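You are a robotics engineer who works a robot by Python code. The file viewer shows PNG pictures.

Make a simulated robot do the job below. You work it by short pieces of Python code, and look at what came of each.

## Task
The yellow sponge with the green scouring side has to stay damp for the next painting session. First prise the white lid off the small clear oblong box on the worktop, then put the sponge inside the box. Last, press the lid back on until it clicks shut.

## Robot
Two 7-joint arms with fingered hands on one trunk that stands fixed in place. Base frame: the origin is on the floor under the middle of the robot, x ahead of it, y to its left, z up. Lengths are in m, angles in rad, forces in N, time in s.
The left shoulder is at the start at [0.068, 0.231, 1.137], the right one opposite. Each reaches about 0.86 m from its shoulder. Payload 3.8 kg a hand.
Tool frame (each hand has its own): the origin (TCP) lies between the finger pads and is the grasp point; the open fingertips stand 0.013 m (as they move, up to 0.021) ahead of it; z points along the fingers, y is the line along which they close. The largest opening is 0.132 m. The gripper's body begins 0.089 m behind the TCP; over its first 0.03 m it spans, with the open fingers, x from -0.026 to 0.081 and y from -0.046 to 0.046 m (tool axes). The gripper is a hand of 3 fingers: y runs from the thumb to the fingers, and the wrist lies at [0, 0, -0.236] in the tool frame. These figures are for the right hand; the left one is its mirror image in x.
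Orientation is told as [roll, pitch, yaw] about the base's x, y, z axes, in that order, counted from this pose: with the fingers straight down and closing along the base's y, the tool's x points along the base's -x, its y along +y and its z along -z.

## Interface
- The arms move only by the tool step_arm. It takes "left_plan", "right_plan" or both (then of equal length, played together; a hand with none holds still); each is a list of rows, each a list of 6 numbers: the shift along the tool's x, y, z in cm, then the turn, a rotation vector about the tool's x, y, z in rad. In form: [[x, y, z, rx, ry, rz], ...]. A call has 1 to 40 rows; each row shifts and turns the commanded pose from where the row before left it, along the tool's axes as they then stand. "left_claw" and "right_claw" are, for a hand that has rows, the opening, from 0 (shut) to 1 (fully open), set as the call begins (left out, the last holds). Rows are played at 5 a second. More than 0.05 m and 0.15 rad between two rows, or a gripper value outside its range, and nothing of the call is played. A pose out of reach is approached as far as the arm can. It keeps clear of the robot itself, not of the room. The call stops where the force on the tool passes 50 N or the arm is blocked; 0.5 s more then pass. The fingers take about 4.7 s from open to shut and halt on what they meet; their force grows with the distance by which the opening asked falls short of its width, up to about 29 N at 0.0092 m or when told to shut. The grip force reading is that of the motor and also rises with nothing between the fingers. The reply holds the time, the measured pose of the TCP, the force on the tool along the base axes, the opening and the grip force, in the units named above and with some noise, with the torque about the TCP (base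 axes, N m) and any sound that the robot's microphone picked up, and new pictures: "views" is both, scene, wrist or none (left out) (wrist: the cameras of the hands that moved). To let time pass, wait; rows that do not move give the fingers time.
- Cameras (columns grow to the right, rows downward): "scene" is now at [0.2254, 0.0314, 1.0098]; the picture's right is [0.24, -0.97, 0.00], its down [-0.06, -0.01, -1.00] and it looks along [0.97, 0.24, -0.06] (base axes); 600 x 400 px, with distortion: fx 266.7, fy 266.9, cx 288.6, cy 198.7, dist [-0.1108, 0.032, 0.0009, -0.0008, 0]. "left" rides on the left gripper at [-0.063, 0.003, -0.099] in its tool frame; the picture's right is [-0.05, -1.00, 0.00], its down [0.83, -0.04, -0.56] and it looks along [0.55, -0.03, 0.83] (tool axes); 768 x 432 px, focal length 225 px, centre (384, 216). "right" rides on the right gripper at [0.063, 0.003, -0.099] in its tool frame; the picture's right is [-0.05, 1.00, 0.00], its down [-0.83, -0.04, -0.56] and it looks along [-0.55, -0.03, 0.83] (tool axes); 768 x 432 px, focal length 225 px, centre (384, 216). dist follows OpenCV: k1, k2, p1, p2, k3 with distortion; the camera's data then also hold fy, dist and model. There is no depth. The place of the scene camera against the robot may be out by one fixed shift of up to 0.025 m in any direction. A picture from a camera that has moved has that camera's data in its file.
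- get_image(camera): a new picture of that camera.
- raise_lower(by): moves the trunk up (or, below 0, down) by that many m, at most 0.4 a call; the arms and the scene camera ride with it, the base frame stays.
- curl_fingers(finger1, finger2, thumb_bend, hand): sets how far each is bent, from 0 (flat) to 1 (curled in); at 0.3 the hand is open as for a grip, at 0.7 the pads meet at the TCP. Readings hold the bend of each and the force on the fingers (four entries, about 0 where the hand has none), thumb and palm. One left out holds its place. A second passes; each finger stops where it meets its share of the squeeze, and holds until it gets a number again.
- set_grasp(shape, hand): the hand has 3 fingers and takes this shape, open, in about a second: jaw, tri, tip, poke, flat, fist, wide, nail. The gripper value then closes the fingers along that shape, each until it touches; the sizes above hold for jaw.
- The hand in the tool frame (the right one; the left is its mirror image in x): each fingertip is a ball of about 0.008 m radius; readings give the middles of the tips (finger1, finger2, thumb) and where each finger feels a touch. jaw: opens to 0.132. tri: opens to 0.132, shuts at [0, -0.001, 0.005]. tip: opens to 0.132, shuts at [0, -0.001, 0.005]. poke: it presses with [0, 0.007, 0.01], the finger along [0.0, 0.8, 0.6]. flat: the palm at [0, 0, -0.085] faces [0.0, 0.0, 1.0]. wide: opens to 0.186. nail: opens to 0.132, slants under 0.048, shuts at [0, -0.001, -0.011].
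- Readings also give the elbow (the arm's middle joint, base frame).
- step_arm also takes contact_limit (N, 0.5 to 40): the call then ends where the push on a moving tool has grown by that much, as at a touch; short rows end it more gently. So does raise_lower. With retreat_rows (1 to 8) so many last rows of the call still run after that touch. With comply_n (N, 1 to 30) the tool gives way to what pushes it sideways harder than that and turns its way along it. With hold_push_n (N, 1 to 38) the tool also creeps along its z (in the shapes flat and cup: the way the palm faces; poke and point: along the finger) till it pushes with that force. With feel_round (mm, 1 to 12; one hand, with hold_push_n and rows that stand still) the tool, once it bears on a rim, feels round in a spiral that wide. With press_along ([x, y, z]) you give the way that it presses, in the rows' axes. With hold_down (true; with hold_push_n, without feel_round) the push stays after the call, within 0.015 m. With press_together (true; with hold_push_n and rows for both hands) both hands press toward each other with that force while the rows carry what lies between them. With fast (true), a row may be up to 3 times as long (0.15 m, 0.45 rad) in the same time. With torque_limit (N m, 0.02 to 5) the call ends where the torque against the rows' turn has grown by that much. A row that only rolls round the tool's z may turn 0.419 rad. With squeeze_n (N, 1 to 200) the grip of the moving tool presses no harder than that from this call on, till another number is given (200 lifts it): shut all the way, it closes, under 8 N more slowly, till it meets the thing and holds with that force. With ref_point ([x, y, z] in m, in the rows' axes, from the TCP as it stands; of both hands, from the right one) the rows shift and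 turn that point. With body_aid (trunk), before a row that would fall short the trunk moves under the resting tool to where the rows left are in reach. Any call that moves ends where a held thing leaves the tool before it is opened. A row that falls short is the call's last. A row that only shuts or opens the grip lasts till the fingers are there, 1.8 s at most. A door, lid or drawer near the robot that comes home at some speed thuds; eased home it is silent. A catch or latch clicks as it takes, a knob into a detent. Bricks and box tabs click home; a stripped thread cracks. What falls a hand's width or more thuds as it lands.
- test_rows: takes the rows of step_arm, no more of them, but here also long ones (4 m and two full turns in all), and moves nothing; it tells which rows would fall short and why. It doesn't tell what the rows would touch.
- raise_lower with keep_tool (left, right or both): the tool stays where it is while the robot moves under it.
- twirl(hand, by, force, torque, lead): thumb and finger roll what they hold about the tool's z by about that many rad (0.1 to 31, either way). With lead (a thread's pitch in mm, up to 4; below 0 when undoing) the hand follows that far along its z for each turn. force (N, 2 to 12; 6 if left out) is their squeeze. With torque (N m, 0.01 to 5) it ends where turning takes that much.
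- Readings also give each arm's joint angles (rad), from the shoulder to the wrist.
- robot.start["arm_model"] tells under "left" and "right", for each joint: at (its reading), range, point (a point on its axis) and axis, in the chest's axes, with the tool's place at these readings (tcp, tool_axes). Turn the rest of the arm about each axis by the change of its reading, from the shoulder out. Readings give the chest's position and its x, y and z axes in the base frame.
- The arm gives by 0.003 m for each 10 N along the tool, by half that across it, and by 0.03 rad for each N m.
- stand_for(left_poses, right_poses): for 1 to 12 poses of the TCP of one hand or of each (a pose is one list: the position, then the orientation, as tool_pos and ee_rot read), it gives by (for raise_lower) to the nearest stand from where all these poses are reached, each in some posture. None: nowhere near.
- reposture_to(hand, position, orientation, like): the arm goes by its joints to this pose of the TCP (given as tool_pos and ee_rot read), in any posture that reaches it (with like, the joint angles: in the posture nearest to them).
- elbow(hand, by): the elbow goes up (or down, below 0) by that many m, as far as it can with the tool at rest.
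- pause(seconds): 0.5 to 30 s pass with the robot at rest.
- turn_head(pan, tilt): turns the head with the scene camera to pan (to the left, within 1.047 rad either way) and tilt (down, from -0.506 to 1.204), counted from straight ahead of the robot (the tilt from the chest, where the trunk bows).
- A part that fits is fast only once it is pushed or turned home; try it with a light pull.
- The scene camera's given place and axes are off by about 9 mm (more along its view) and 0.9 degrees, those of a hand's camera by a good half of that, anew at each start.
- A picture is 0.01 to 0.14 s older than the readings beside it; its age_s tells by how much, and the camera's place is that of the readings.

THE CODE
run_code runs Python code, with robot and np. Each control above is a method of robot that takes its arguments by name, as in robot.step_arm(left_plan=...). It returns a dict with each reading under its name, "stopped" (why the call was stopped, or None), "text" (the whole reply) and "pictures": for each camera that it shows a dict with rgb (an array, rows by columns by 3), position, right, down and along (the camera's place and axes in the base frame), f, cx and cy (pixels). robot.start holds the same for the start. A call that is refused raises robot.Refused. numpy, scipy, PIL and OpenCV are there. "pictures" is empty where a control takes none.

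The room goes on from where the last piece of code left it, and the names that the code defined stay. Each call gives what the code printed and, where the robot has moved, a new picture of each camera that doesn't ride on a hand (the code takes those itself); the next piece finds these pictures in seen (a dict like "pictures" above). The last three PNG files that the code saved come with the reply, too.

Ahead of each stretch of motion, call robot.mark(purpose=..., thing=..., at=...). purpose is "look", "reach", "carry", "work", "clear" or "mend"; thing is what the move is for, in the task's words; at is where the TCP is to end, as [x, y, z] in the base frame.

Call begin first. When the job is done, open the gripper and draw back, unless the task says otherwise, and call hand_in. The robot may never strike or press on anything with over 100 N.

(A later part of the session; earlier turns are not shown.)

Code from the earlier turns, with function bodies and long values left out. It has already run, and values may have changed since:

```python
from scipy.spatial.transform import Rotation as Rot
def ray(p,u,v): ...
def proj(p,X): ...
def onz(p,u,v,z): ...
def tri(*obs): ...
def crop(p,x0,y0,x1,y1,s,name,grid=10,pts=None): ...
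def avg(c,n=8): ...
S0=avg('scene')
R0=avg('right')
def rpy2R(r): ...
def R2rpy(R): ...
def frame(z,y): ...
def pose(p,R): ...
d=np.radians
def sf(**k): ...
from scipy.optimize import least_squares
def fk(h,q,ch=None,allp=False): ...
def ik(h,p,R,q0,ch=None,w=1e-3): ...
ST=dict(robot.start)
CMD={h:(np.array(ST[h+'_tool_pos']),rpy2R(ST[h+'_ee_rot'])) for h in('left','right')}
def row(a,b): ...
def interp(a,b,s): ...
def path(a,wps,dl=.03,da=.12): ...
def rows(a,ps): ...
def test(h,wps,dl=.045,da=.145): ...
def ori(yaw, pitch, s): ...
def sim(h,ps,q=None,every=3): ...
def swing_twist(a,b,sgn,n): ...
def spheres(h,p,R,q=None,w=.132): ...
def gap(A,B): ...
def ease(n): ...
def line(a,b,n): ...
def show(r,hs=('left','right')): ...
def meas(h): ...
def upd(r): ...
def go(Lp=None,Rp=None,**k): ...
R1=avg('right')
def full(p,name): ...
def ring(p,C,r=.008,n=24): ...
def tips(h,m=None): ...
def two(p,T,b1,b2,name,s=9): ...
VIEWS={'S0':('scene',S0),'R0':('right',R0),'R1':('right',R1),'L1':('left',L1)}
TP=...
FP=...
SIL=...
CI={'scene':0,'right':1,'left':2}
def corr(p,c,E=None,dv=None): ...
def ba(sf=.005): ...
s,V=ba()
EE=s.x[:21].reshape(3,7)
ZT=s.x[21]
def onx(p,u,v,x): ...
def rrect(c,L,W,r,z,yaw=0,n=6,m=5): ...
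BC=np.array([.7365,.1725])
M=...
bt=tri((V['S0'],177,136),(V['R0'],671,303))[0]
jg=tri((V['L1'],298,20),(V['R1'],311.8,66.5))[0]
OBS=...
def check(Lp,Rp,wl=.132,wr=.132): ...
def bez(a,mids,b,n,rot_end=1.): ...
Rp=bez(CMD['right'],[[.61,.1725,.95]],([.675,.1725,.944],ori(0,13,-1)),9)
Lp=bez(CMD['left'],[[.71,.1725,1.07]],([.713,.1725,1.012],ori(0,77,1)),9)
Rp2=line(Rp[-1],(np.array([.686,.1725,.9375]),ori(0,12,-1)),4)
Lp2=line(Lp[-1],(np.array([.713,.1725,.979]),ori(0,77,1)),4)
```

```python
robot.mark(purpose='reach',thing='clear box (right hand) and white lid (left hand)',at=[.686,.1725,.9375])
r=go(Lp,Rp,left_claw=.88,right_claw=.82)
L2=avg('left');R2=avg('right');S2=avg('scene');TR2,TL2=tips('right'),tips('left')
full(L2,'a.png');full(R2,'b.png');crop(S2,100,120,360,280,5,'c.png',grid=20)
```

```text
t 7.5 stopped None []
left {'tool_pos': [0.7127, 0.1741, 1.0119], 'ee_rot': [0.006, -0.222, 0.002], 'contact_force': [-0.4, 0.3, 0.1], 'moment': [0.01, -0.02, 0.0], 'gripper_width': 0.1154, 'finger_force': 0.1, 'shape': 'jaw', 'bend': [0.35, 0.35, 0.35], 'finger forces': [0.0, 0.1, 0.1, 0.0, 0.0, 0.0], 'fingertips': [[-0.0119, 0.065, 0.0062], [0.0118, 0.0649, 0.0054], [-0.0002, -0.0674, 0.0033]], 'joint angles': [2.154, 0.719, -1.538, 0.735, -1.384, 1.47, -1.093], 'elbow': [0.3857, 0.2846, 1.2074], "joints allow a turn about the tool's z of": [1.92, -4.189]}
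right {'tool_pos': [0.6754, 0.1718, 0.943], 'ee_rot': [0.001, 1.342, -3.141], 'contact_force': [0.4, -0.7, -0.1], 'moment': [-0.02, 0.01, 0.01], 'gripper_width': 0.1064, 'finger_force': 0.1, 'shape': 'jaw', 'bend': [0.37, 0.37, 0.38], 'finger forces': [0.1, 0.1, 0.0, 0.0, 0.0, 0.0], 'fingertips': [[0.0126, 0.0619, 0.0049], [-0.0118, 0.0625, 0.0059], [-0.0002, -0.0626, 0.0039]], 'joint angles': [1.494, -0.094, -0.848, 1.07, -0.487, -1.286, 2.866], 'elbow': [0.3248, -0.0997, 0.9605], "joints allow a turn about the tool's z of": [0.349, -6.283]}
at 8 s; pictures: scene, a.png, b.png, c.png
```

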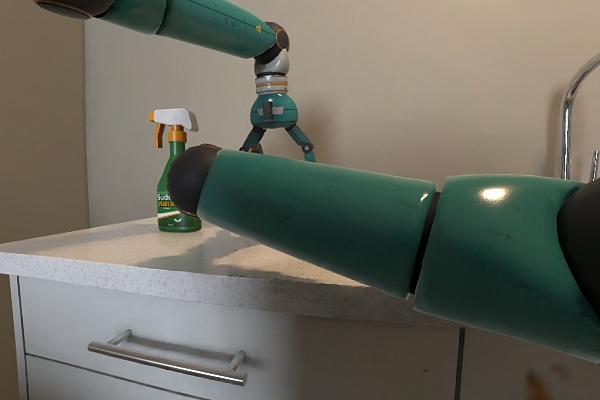

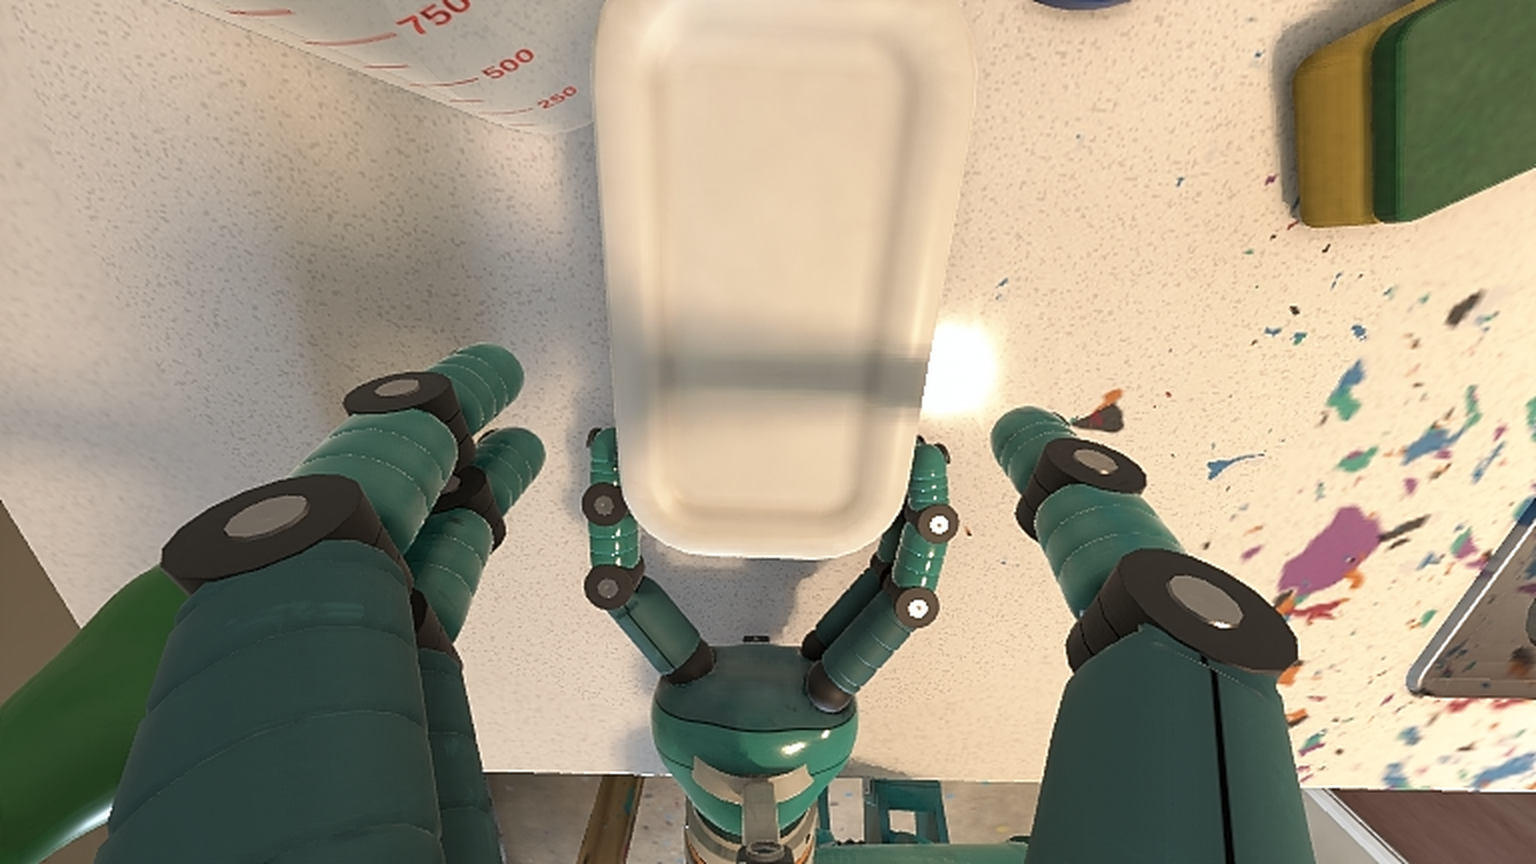

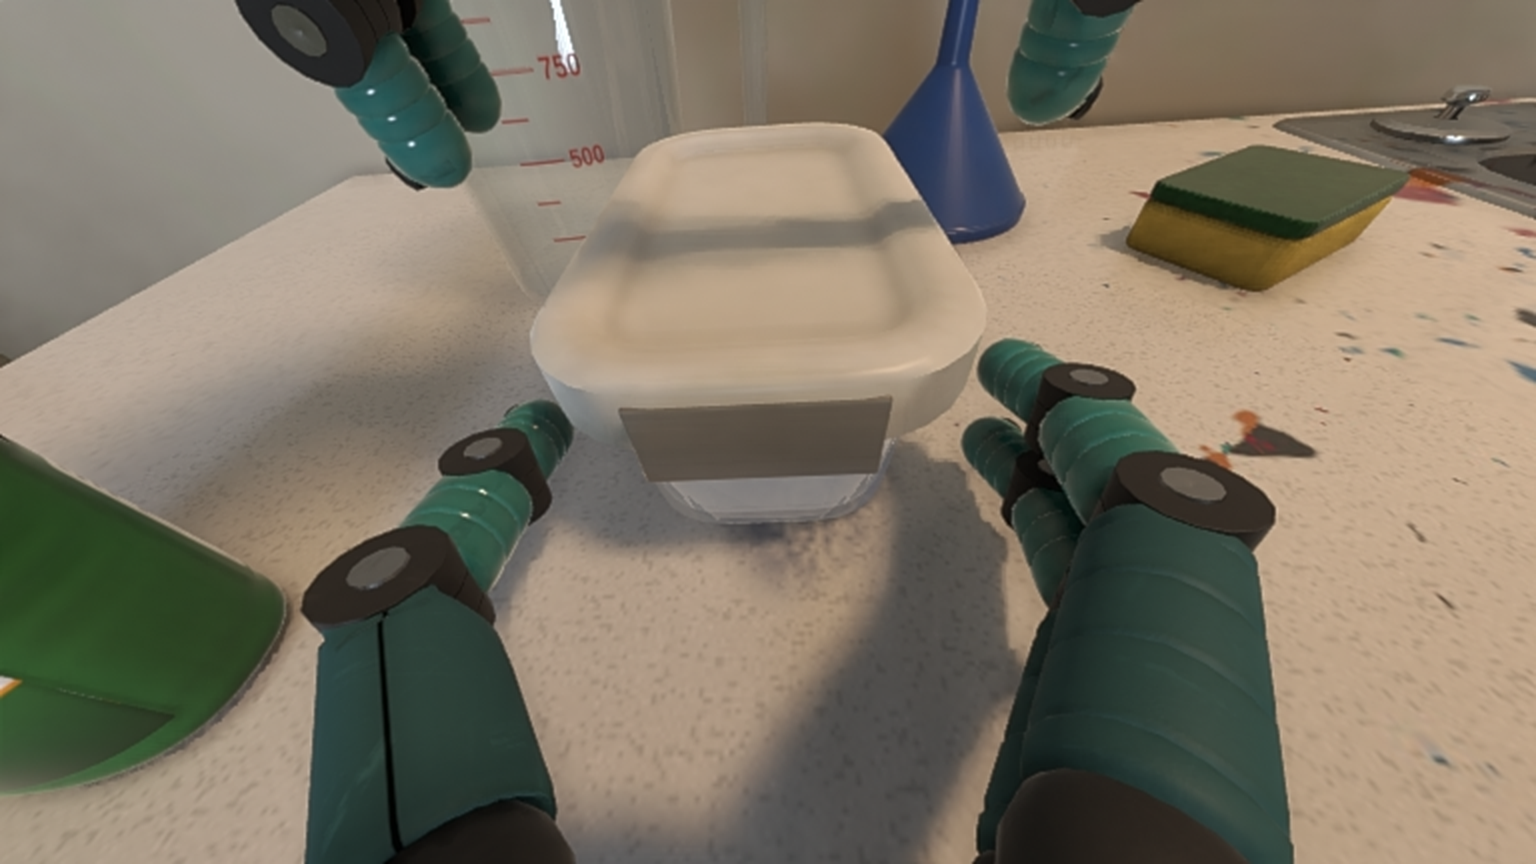

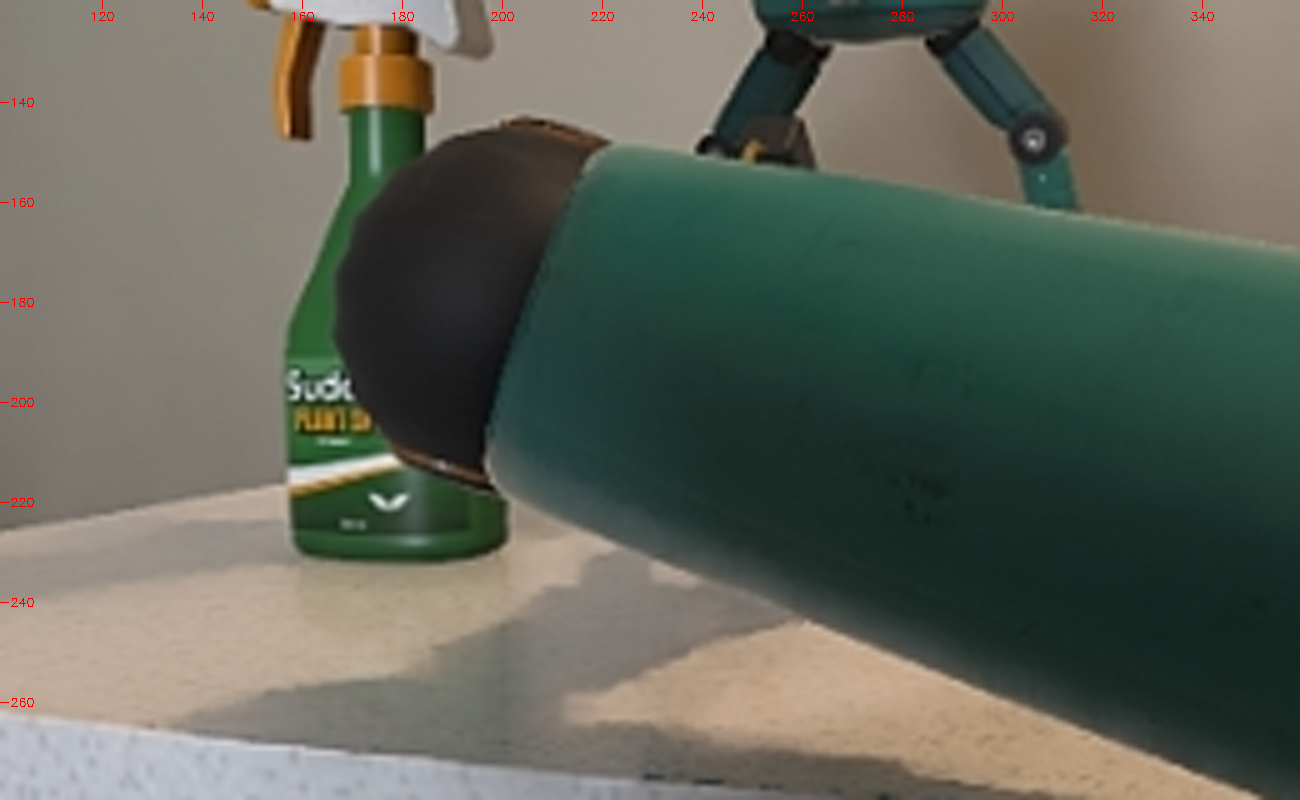

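```python
VIEWS['R2']=('right',R2);VIEWS['L2']=('left',L2)
V2={k:corr(p,c) for k,(c,p) in VIEWS.items()}
XT=[onz(V[list(o)[0]],*o[list(o)[0]],ZT) for o in TP]
H=lambda u,v:(u/2-.25,v/2-.25)
for j,k,uv in[(1,'L2',H(1294,310)),(2,'L2',H(1299,337)),(3,'L2',H(1358,331)),(4,'L2',H(1113,397)),(5,'L2',H(1169,394)),(7,'L2',H(1180,181)),(12,'L2',H(968,531)),(0,'L2',H(1464,309)),(4,'R2',H(1245,416)),(5,'R2',H(1321,409)),(2,'R2',H(1393,351)),(1,'R2',H(1347,334))]:
    print(j,k,proj(V2[k],XT[j])[0]-uv);TP[j][k]=uv
BC=np.array([.7365,.1725])
M=np.vstack([rrect(BC,.163,.097,.024,.977,.3),rrect(BC,.163,.097,.024,.962,.3),rrect(BC,.135,.070,.016,ZT,.3)])
crop(R2,160,0,580,290,3,'a.png',grid=20,pts=np.vstack([proj(V2['R2'],M)]+[ring(V2['R2'],c) for c in np.r_[TL2,TR2]]))
crop(L2,200,0,560,320,3,'b.png',grid=20,pts=np.vstack([proj(V2['L2'],M[:44])]+[ring(V2['L2'],c) for c in np.r_[TL2,TR2]]))
crop(R2,290,180,470,275,7,'c.png')
```

```text
1 L2 [0.1045 0.5894]
2 L2 [0.2596 0.6471]
3 L2 [0.9766 0.4808]
4 L2 [-0.821  -0.1016]
5 L2 [-0.9299  0.7324]
7 L2 [-1.3615  0.8485]
12 L2 [-38.4891  21.3381]
0 L2 [0.791  0.1907]
4 R2 [-0.644   0.2485]
5 R2 [-1.0587  0.2567]
2 R2 [-0.5061  0.1621]
1 R2 [-1.5195  0.4581]
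at 8 s; pictures: a.png, b.png, c.png
```

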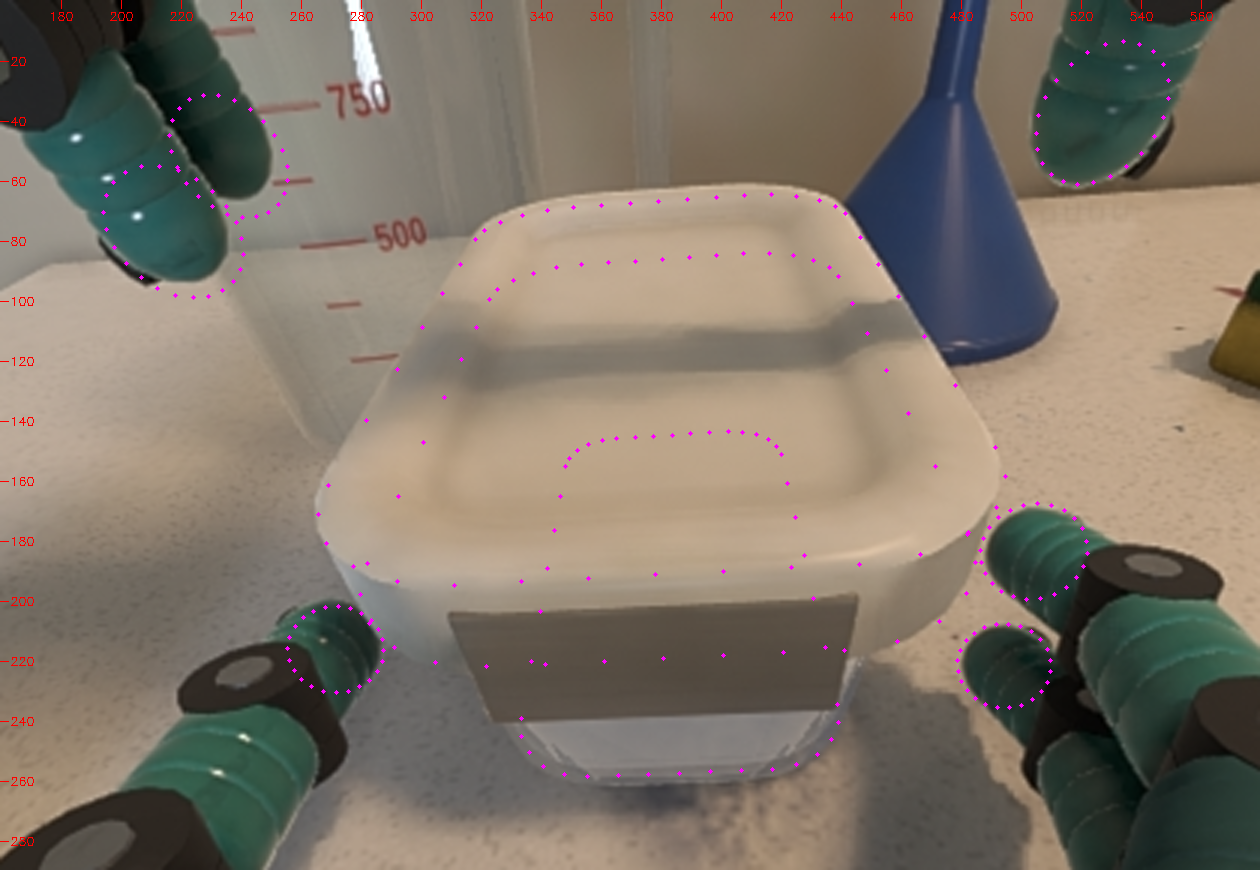

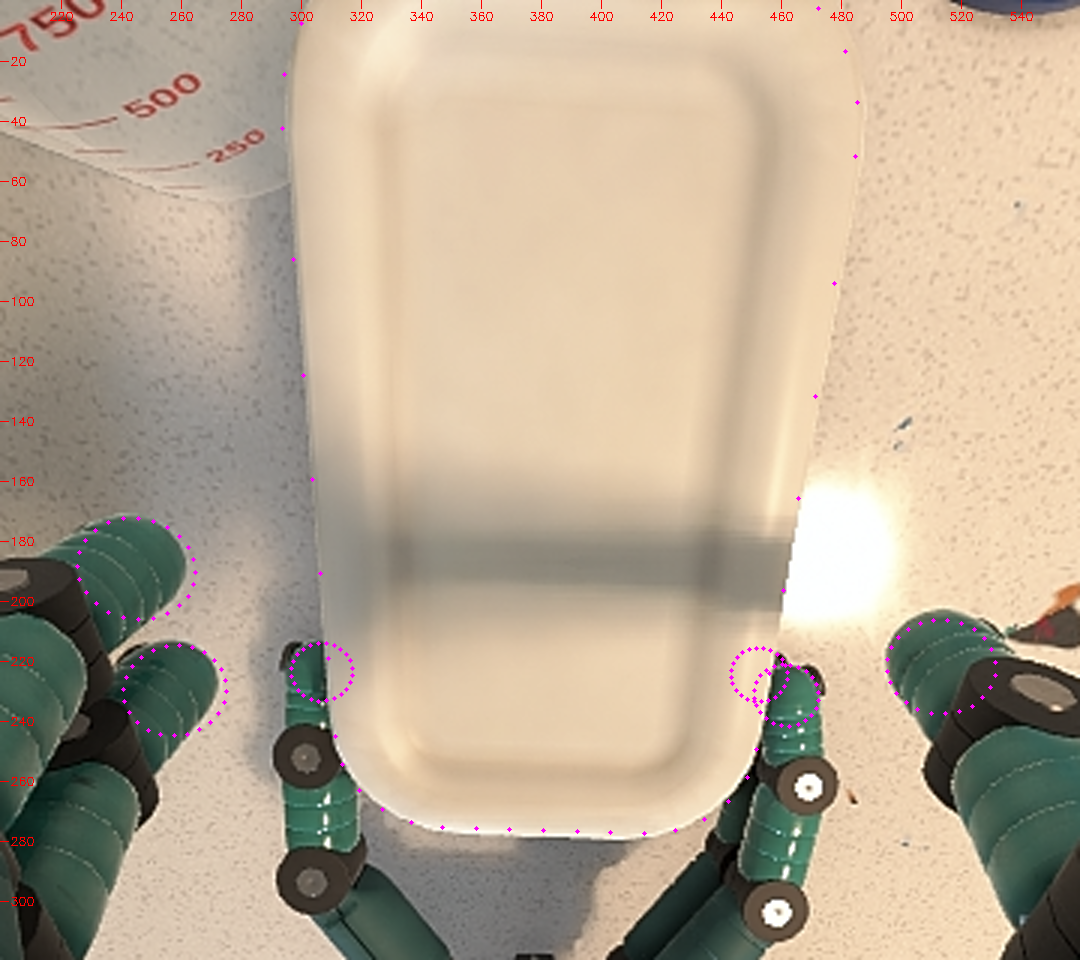

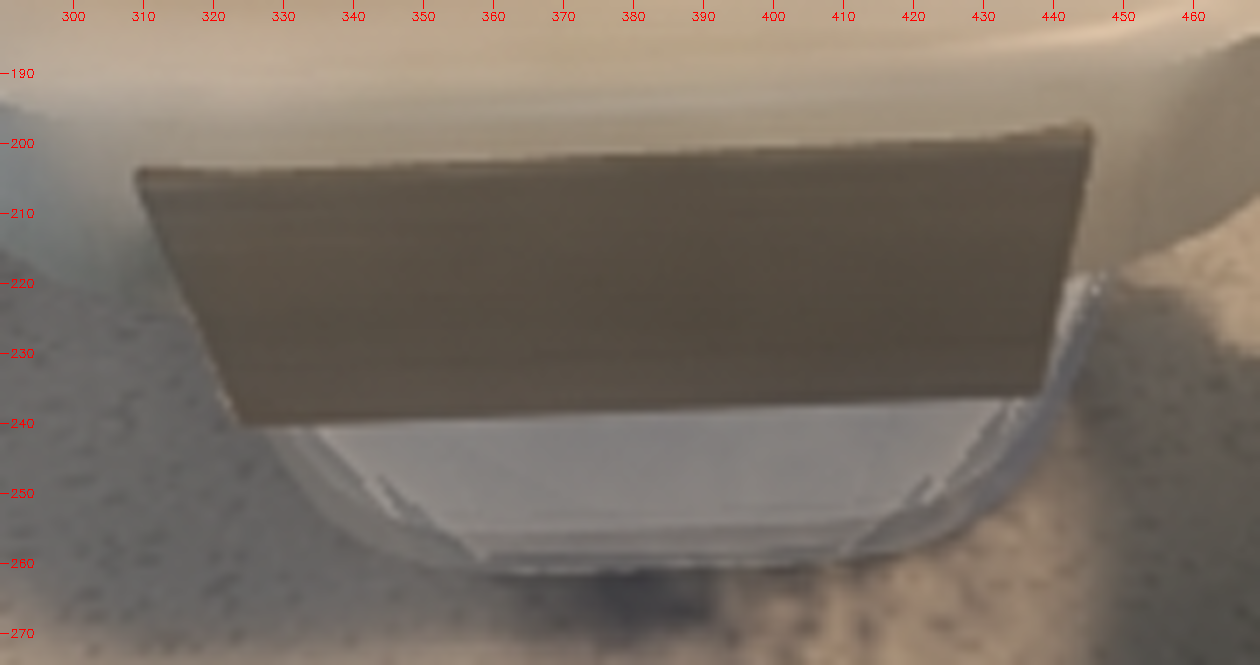

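```python
TP[11]['L2']=TP[12].pop('L2')
robot.mark(purpose='reach',thing='clear box (right hand) and white lid (left hand)',at=[.713,.172,.974])
Rp=line(CMD['right'],(np.array([.697,.1725,.937]),ori(0,12,-1)),4);Lp=line(CMD['left'],(np.array([.714,.1715,.974]),ori(0,77,1)),4)
r=go(Lp,Rp,left_claw=.84,right_claw=.72)
if not r['stopped']:
    r=go([CMD['left']]*4,[CMD['right']]*4,left_claw=0,right_claw=0,squeeze_n=22)
L3=avg('left',3);R3=avg('right',3);full(L3,'a.png');full(R3,'b.png');print(r['text']);print(tips('left'),tips('right'))
```

```text
t 8.8 stopped None []
left {'tool_pos': [0.7121, 0.1729, 0.9738], 'ee_rot': [0.004, -0.221, 0.0], 'contact_force': [-1.1, -0.4, 0.0], 'moment': [0.0, -0.01, 0.01], 'gripper_width': 0.1085, 'finger_force': 0.0, 'shape': 'jaw', 'bend': [0.37, 0.37, 0.37], 'finger forces': [0.1, 0.0, 0.0, 0.1, 0.1, 0.0], 'fingertips': [[-0.0123, 0.063, 0.0048], [0.0112, 0.0623, 0.0048], [0.0003, -0.0638, 0.0047]], 'joint angles': [2.098, 0.733, -1.546, 0.801, -1.401, 1.403, -1.052], 'elbow': [0.3859, 0.2917, 1.1891], "joints allow a turn about the tool's z of": [1.92, -4.014]}
right {'tool_pos': [0.6962, 0.1723, 0.9372], 'ee_rot': [-0.019, 1.36, 3.122], 'contact_force': [-0.6, 0.1, -0.2], 'moment': [-0.03, -0.02, 0.0], 'gripper_width': 0.0883, 'finger_force': 0.0, 'shape': 'jaw', 'bend': [0.45, 0.45, 0.43], 'finger forces': [0.0, 0.0, 0.1, 0.1, 0.0, 0.1], 'fingertips': [[0.0123, 0.0482, 0.0063], [-0.0124, 0.0489, 0.0058], [0.0001, -0.0481, 0.0057]], 'joint angles': [1.506, -0.131, -0.789, 0.939, -0.555, -1.18, 2.892], 'elbow': [0.3218, -0.0888, 0.9644], "joints allow a turn about the tool's z of": [0.349, -6.283]}
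t 11.1 stopped None []
left {'tool_pos': [0.712, 0.173, 0.9742], 'ee_rot': [0.001, -0.223, 0.001], 'contact_force': [-0.3, 1.5, 0.7], 'mean force': [-0.39, 0.36, -0.07], 'moment': [0.12, -0.03, -0.01], 'gripper_width': 0.0894, 'finger_force': 22.3, 'shape': 'jaw', 'bend': [0.43, 0.43, 0.43], 'finger forces': [11.3, 11.3, 0.0, 0.0, 21.8, 0.0], 'fingertips': [[-0.0116, 0.053, 0.0052], [0.012, 0.0531, 0.0063], [0.0007, -0.0565, 0.0043]], 'touch': [[-0.0118, 0.0473, 0.005], [0.0108, 0.0482, 0.0049], [0.0002, -0.0497, 0.0016]], 'joint angles': [2.098, 0.737, -1.545, 0.808, -1.401, 1.401, -1.049], 'elbow': [0.3874, 0.2949, 1.1877], "joints allow a turn about the tool's z of": [1.92, -4.014]}
right {'tool_pos': [0.6963, 0.1719, 0.9368], 'ee_rot': [-0.014, 1.359, 3.126], 'contact_force': [0.2, -1.2, -0.6], 'mean force': [0.55, -0.21, 0.16], 'moment': [-0.09, 0.02, -0.05], 'gripper_width': 0.0697, 'finger_force': 22.0, 'shape': 'jaw', 'bend': [0.48, 0.49, 0.48], 'finger forces': [10.8, 11.3, 0.0, 0.0, 21.4, 0.1], 'fingertips': [[0.0115, 0.0445, 0.0052], [-0.012, 0.0414, 0.0053], [0.0003, -0.0443, 0.0037]], 'touch': [[0.0114, 0.039, 0.0045], [-0.011, 0.037, 0.0058], [0.0014, -0.0395, 0.0043]], 'joint angles': [1.506, -0.131, -0.789, 0.939, -0.555, -1.182, 2.89], 'elbow': [0.3183, -0.09, 0.9667], "joints allow a turn about the tool's z of": [0.349, -6.283]}
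clock: 11.1
left_tool_pos: [0.712, 0.173, 0.9742]
left_ee_rot: [0.001, -0.223, 0.001]
left_contact_force: [-0.3, 1.5, 0.7]
left_mean force: [-0.39, 0.36, -0.07]
left_moment: [0.12, -0.03, -0.01]
left_gripper_width: 0.0894
left_finger_force: 22.3
left_shape: jaw
left_bend: [0.43, 0.43, 0.43]
left_finger forces: [11.3, 11.3, 0.0, 0.0, 21.8, 0.0]
left_fingertips: [[-0.0116, 0.053, 0.0052], [0.012, 0.0531, 0.0063], [0.0007, -0.0565, 0.0043]]
left_touch: [[-0.0118, 0.0473, 0.005], [0.0108, 0.0482, 0.0049], [0.0002, -0.0497, 0.0016]]
left_joint angles: [2.098, 0.737, -1.545, 0.808, -1.401, 1.401, -1.049]
left_elbow: [0.3874, 0.2949, 1.1877]
right_tool_pos: [0.6963, 0.1719, 0.9368]
right_ee_rot: [-0.014, 1.359, 3.126]
right_contact_force: [0.2, -1.2, -0.6]
right_mean force: [0.55, -0.21, 0.16]
right_moment: [-0.09, 0.02, -0.05]
right_gripper_width: 0.0697
right_finger_force: 22.0
right_shape: jaw
right_bend: [0.48, 0.49, 0.48]
right_finger forces: [10.8, 11.3, 0.0, 0.0, 21.4, 0.1]
right_fingertips: [[0.0115, 0.0445, 0.0052], [-0.012, 0.0414, 0.0053], [0.0003, -0.0443, 0.0037]]
right_touch: [[0.0114, 0.039, 0.0045], [-0.011, 0.037, 0.0058], [0.0014, -0.0395, 0.0043]]
right_joint angles: [1.506, -0.131, -0.789, 0.939, -0.555, -1.182, 2.89]
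right_elbow: [0.3183, -0.09, 0.9667]
left joints allow a turn about the tool's z of: [1.92, -4.014]
right joints allow a turn about the tool's z of: [0.349, -6.283]
trunk travel left (down, up): [-0.409, 0.072]
chest position: [0.0298, -0.0012, 1.1114]
chest axes: [[0.9239, 0.0, -0.3825], [0.0, 1.0, 0.0001], [0.3825, -0.0001, 0.9239]]
head pan, tilt: [0.246, 0.059]
[[0.7244 0.226  0.9717]
 [0.7016 0.2261 0.9655]
 [0.7123 0.1165 0.9698]] [[0.7037 0.1274 0.9468]
 [0.6989 0.1305 0.9238]
 [0.7001 0.2162 0.9364]]
at 11 s; pictures: scene, a.png, b.png
```

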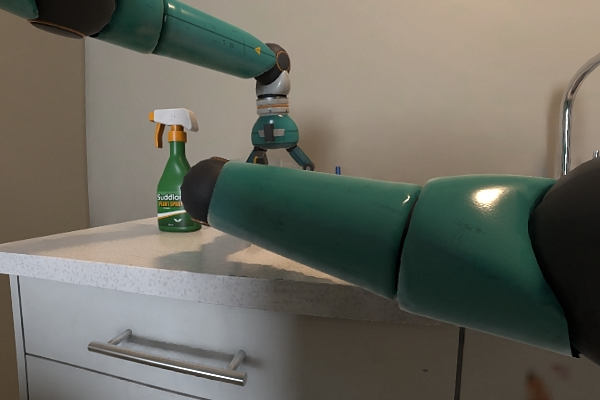

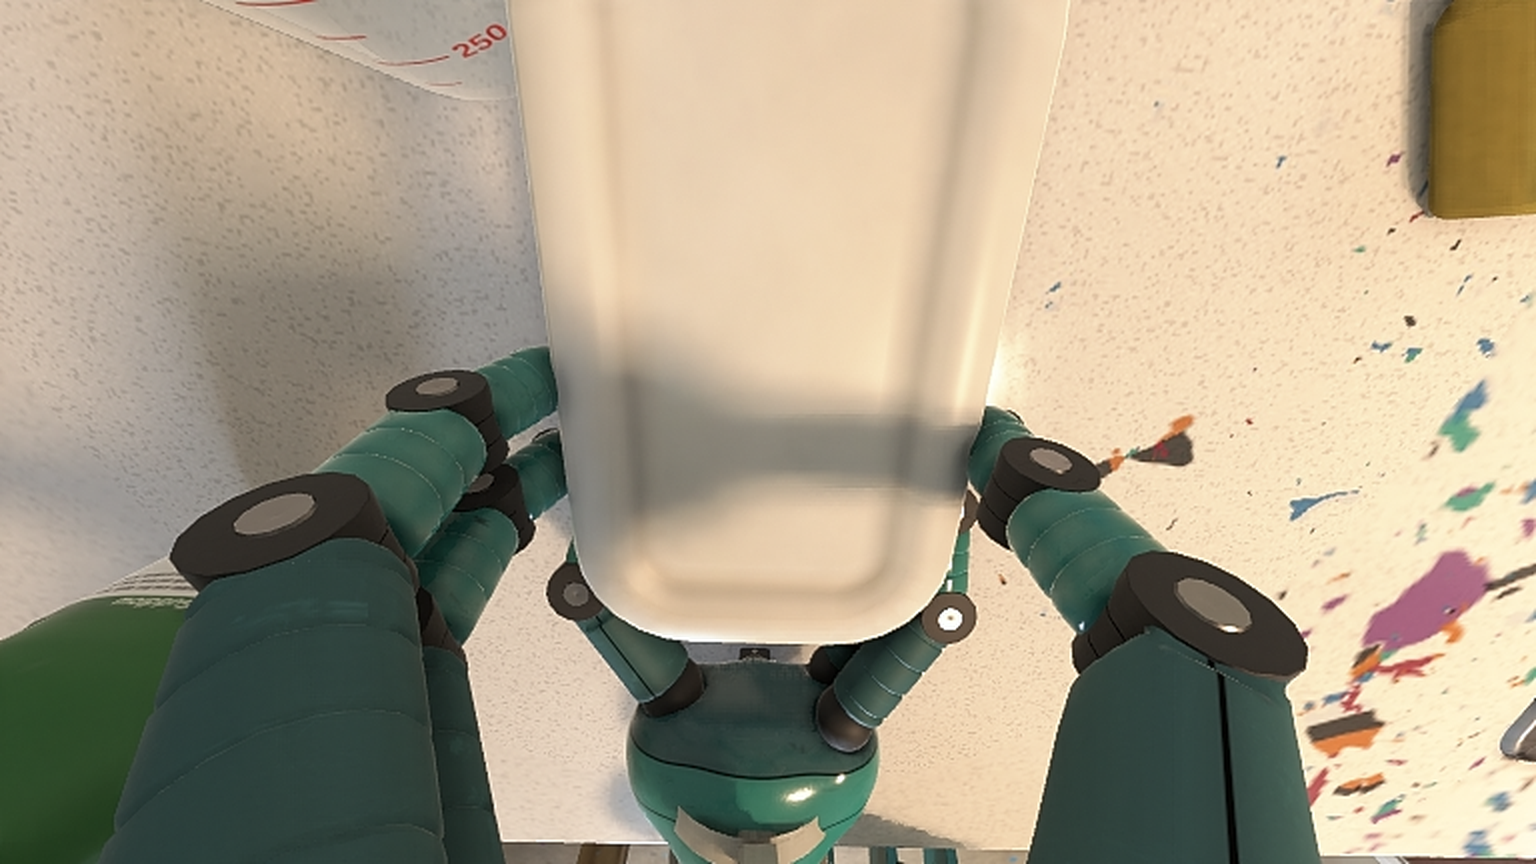

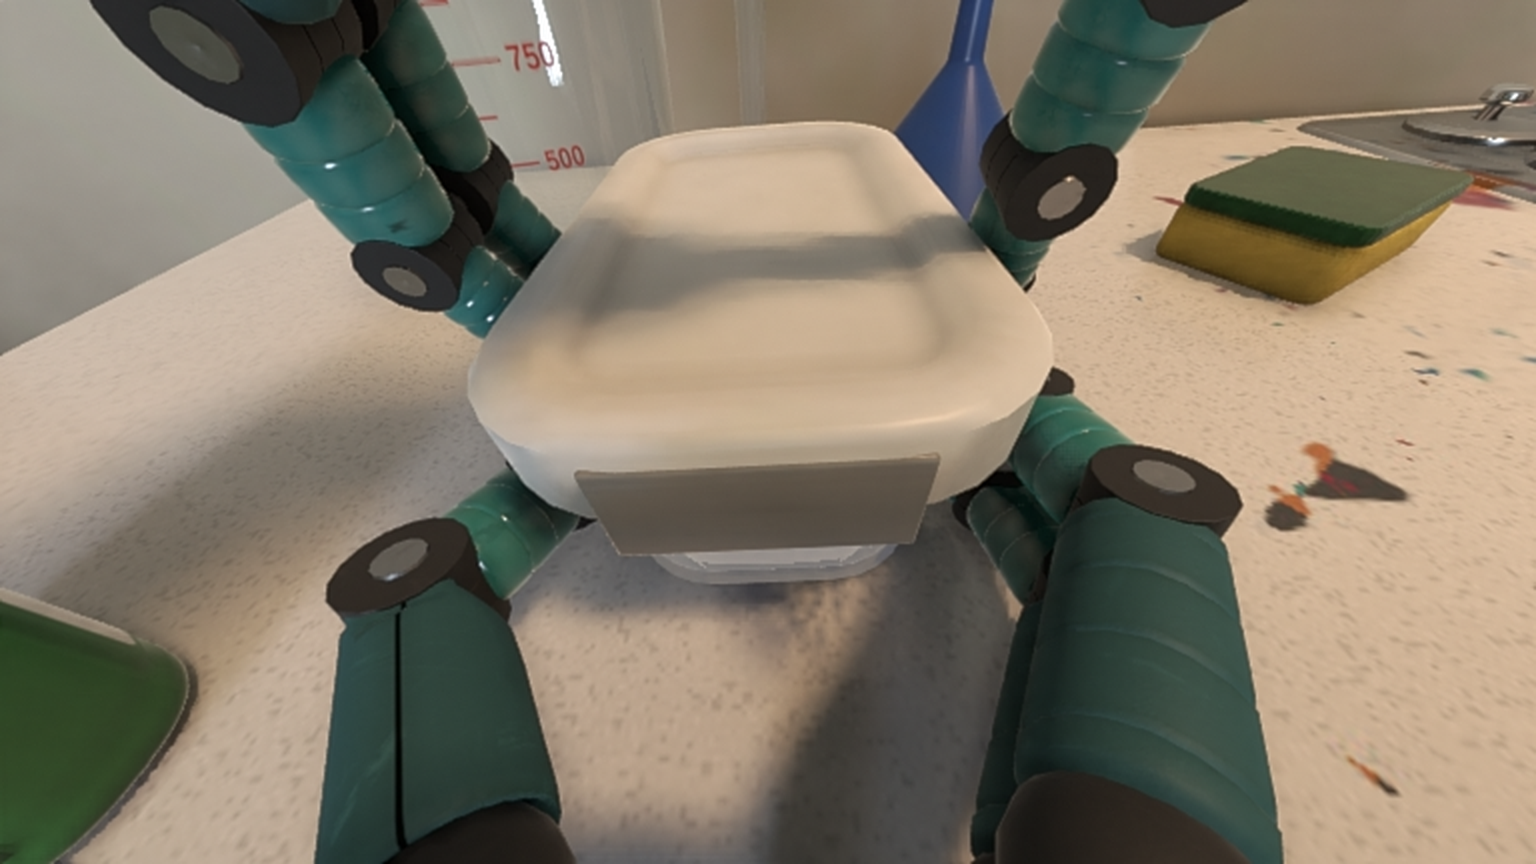

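```python
LSEAT=CMD['left'];LSEATM=meas('left');RHOLD=CMD['right']
def about(a,pt,rv,dp=(0,0,0)):
    Q=Rot.from_rotvec(rv).as_matrix();return (np.array(pt)+Q@(a[0]-pt)+dp,Q@a[1])
robot.mark(purpose='work',thing='white lid: prise it off the box',at=[.714,.1715,.992])
Lp=[about(LSEAT,np.array([.818,.172,.972]),[0,d(3)*min(1,i/5),0],[0,0,.0012*i]) for i in range(1,11)]
r=go(Lp,None,contact_limit=32);print(r['text'][-600:])
L4=avg('left',3);R4=avg('right',3);full(L4,'a.png');full(R4,'b.png')
```

```text
t 13.5 stopped None [('heard', 'pop')]
left {'tool_pos': [0.7151, 0.1706, 0.991], 'ee_rot': [-0.005, -0.176, 0.004], 'contact_force': [0.0, 0.8, 0.0], 'moment': [0.01, 0.02, -0.01], 'gripper_width': 0.0893, 'finger_force': 21.9, 'shape': 'jaw', 'bend': [0.43, 0.43, 0.43], 'finger forces': [11.0, 11.2, 0.0, 0.0, 22.1, 0.0], 'fingertips': [[-0.0116, 0.053, 0.0052], [0.012, 0.0531, 0.0063], [0.0007, -0.0565, 0.0043]], 'touch': [[-0.0122, 0.0481, 0.0058], [0.0119, 0.0462, 0.005], [0.0005, -0.0502, 0.0017]], 'joint angles': [2.122, 0.653, -1.531, 0.613, -1.367, 1.492, -1.154], 'elbow': [0.3925, 0.2653, 1.1916], "joints allow a turn about the tool's z of": [1.745, -4.189]}
right {'tool_pos': [0.6958, 0.1724, 0.9369], 'ee_rot': [-0.02, 1.358, 3.122], 'contact_force': [-0.1, 0.4, 0.1], 'moment': [-0.01, 0.01, 0.0], 'gripper_width': 0.0697, 'finger_force': 21.6, 'shape': 'jaw', 'bend': [0.48, 0.49, 0.48], 'finger forces': [10.7, 11.0, 0.0, 0.0, 21.7, 0.0], 'fingertips': [[0.0115, 0.0445, 0.0052], [-0.012, 0.0414, 0.0053], [0.0003, -0.0443, 0.0037]], 'touch': [[0.0122, 0.0395, 0.005], [-0.0114, 0.037, 0.0052], [0.0004, -0.0392, 0.0043]], 'joint angles': [1.506, -0.133, -0.789, 0.941, -0.555, -1.182, 2.892], 'elbow': [0.3225, -0.0889, 0.9603]}
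{'heard': 'pop'}
, 11.0, 0.0, 0.0, 21.7, 0.0]
right_fingertips: [[0.0115, 0.0445, 0.0052], [-0.012, 0.0414, 0.0053], [0.0003, -0.0443, 0.0037]]
right_touch: [[0.0122, 0.0395, 0.005], [-0.0114, 0.037, 0.0052], [0.0004, -0.0392, 0.0043]]
right_joint angles: [1.506, -0.133, -0.789, 0.941, -0.555, -1.182, 2.892]
right_elbow: [0.3225, -0.0889, 0.9603]
left joints allow a turn about the tool's z of: [1.745, -4.189]
trunk travel left (down, up): [-0.409, 0.072]
chest position: [0.0297, -0.0011, 1.1114]
chest axes: [[0.924, 0.0, -0.3825], [0.0, 1.0, 0.0], [0.3825, 0.0, 0.924]]
head pan, tilt: [0.246, 0.059]
heard: pop
at 13 s; pictures: scene, a.png, b.png
```

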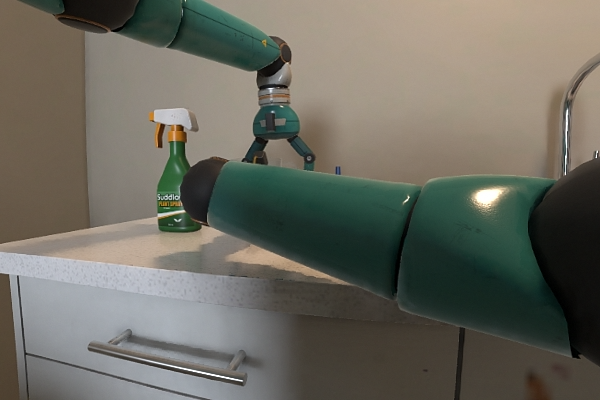

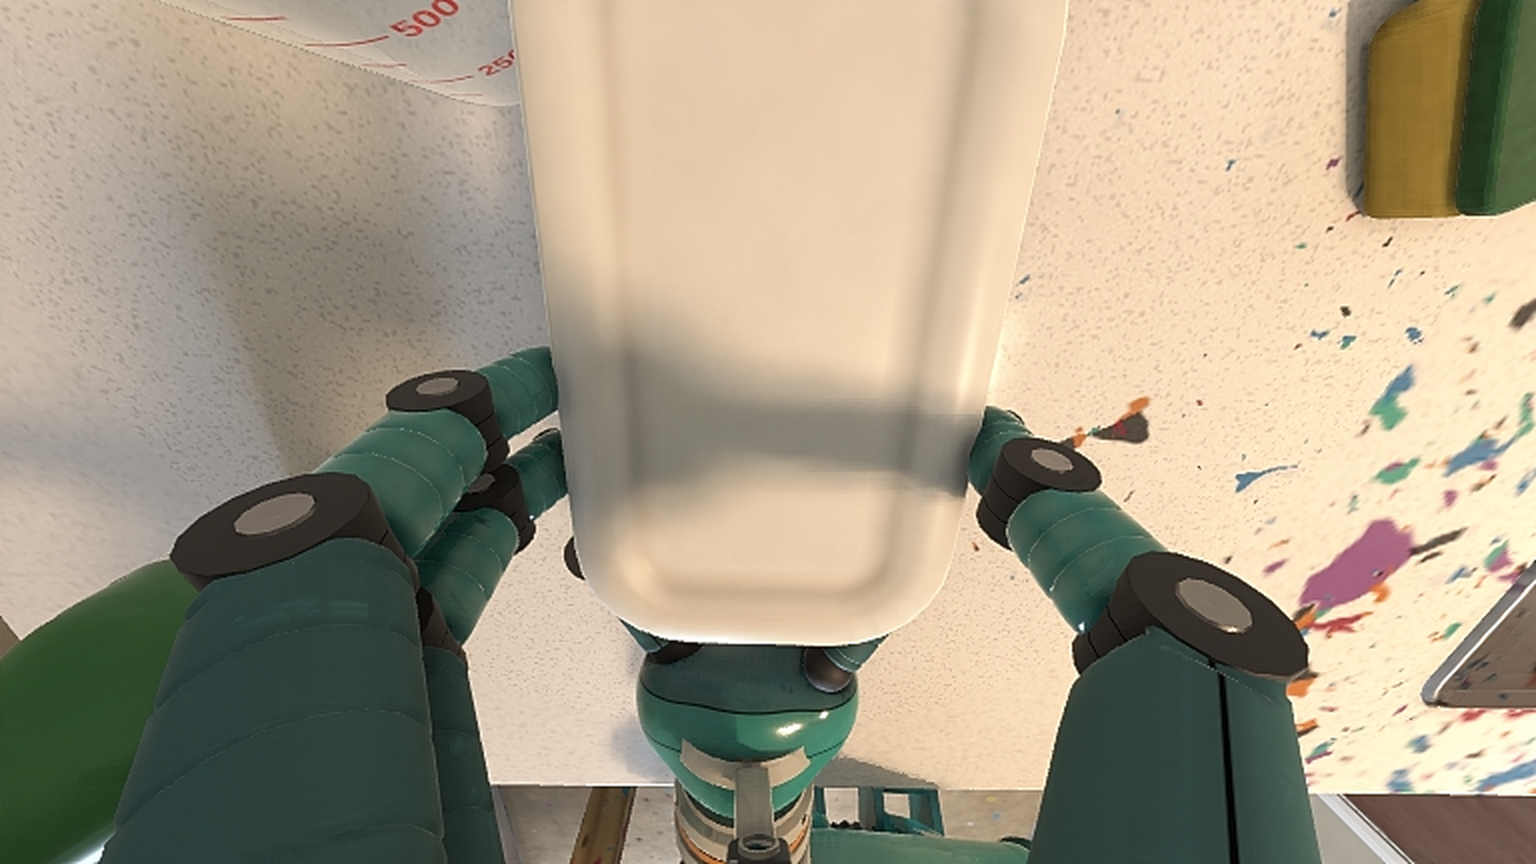

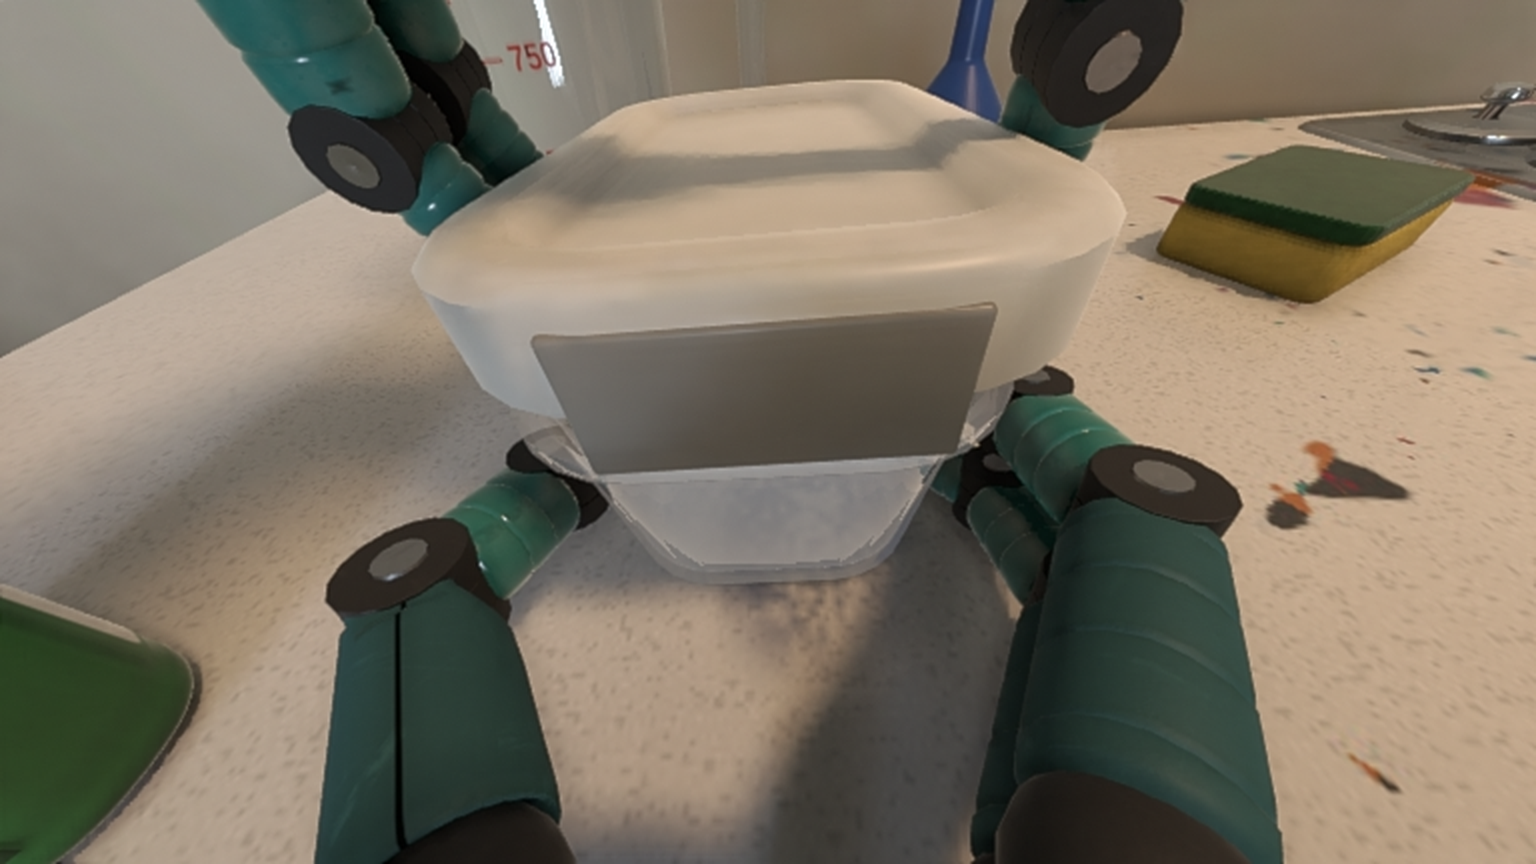

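```python
LPARK=(np.array([.63,.285,1.225]),ori(0,74,1))
Lp=bez(CMD['left'],[[.712,.172,1.06],[.66,.172,1.21]],LPARK,12,.4)
for p,R in Lp:print(p)
check(Lp,None,.097,.075)
```

```text
[0.7135 0.1716 1.0027]
[0.7114 0.1719 1.0194]
[0.7073 0.1727 1.0415]
[0.701  0.1748 1.0682]
[0.6926 0.1789 1.0979]
[0.6825 0.1861 1.1283]
[0.6716 0.1968 1.157 ]
[0.6606 0.2114 1.1817]
[0.6504 0.2292 1.201 ]
[0.6417 0.2489 1.2141]
[0.6348 0.2684 1.2216]
[0.63  0.285 1.225]
gaps hands,bottle,jug,funnel,top [0.0284 0.0455 0.0464 0.1371 0.0004] [0 7 0 0 0]
L [ 2.4722  1.0414 -1.4955  0.8459 -1.3605  1.8017 -1.2154] [[0.3158 0.3581 1.3037]
 [0.5648 0.285  1.4522]]
R [ 1.5149 -0.1378 -0.7892  0.9223 -0.5561 -1.175   2.8948] [[ 0.3205 -0.0882  0.9663]
 [ 0.4658  0.1725  0.9861]]
every row is in reach
left fingertips at the last pose, as now bent (base frame): [[0.643, 0.338, 1.223], [0.62, 0.338, 1.217], [0.631, 0.229, 1.221]]
at 13 s; pictures: scene
```

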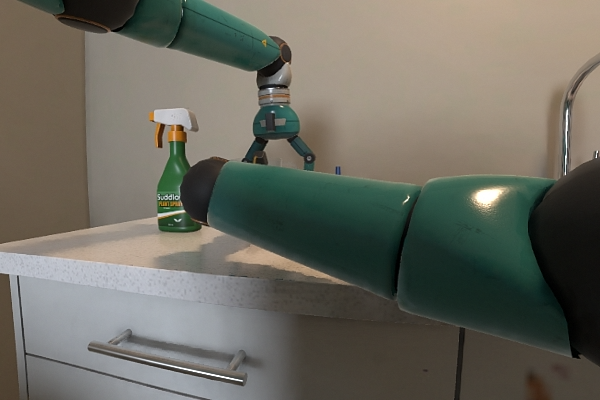

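```python
Lp=bez(CMD['left'],[[.718,.172,1.07],[.67,.172,1.21]],LPARK,12,.35)
print(robot.test_rows(left_plan=rows(CMD['left'],Lp))['text'])
robot.mark(purpose='carry',thing='white lid: lift it clear of the box',at=list(LPARK[0]))
r=go(Lp,None)
L5=avg('left');R5=avg('right');full(L5,'a.png');full(R5,'b.png')
```

```text
every row is in reach
left fingertips at the last pose, as now bent (base frame): [[0.643, 0.338, 1.223], [0.62, 0.338, 1.217], [0.632, 0.229, 1.221]]
t 16.2 stopped None []
left {'tool_pos': [0.6299, 0.2863, 1.226], 'ee_rot': [0.001, -0.28, -0.002], 'contact_force': [0.2, -0.2, -0.1], 'moment': [-0.01, 0.01, -0.03], 'gripper_width': 0.0893, 'finger_force': 22.3, 'shape': 'jaw', 'bend': [0.43, 0.43, 0.43], 'finger forces': [11.0, 11.0, 0.2, 0.0, 21.8, 0.1], 'fingertips': [[-0.0116, 0.053, 0.0052], [0.012, 0.0531, 0.0063], [0.0007, -0.0565, 0.0043]], 'touch': [[-0.0119, 0.0476, 0.0051], [0.0113, 0.0473, 0.0046], [0.0, -0.0498, 0.0021]], 'joint angles': [2.491, 1.04, -1.531, 0.84, -1.339, 1.792, -1.222], 'elbow': [0.3169, 0.3564, 1.3062], "joints allow a turn about the tool's z of": [1.745, -4.189]}
right {'tool_pos': [0.696, 0.1722, 0.9367], 'ee_rot': [-0.015, 1.36, 3.127], 'contact_force': [-0.2, -0.4, -0.2], 'moment': [-0.02, 0.0, -0.03], 'gripper_width': 0.0697, 'finger_force': 21.4, 'shape': 'jaw', 'bend': [0.48, 0.49, 0.48], 'finger forces': [10.8, 10.9, 0.0, 0.0, 21.8, 0.0], 'fingertips': [[0.0115, 0.0445, 0.0052], [-0.012, 0.0414, 0.0053], [0.0003, -0.0443, 0.0037]], 'touch': [[0.0114, 0.0388, 0.0052], [-0.0108, 0.0375, 0.0053], [-0.0001, -0.0389, 0.0039]], 'joint angles': [1.506, -0.131, -0.789, 0.944, -0.553, -1.182, 2.889], 'elbow': [0.3236, -0.0899, 0.9641]}
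at 16 s; pictures: scene, a.png, b.png
```

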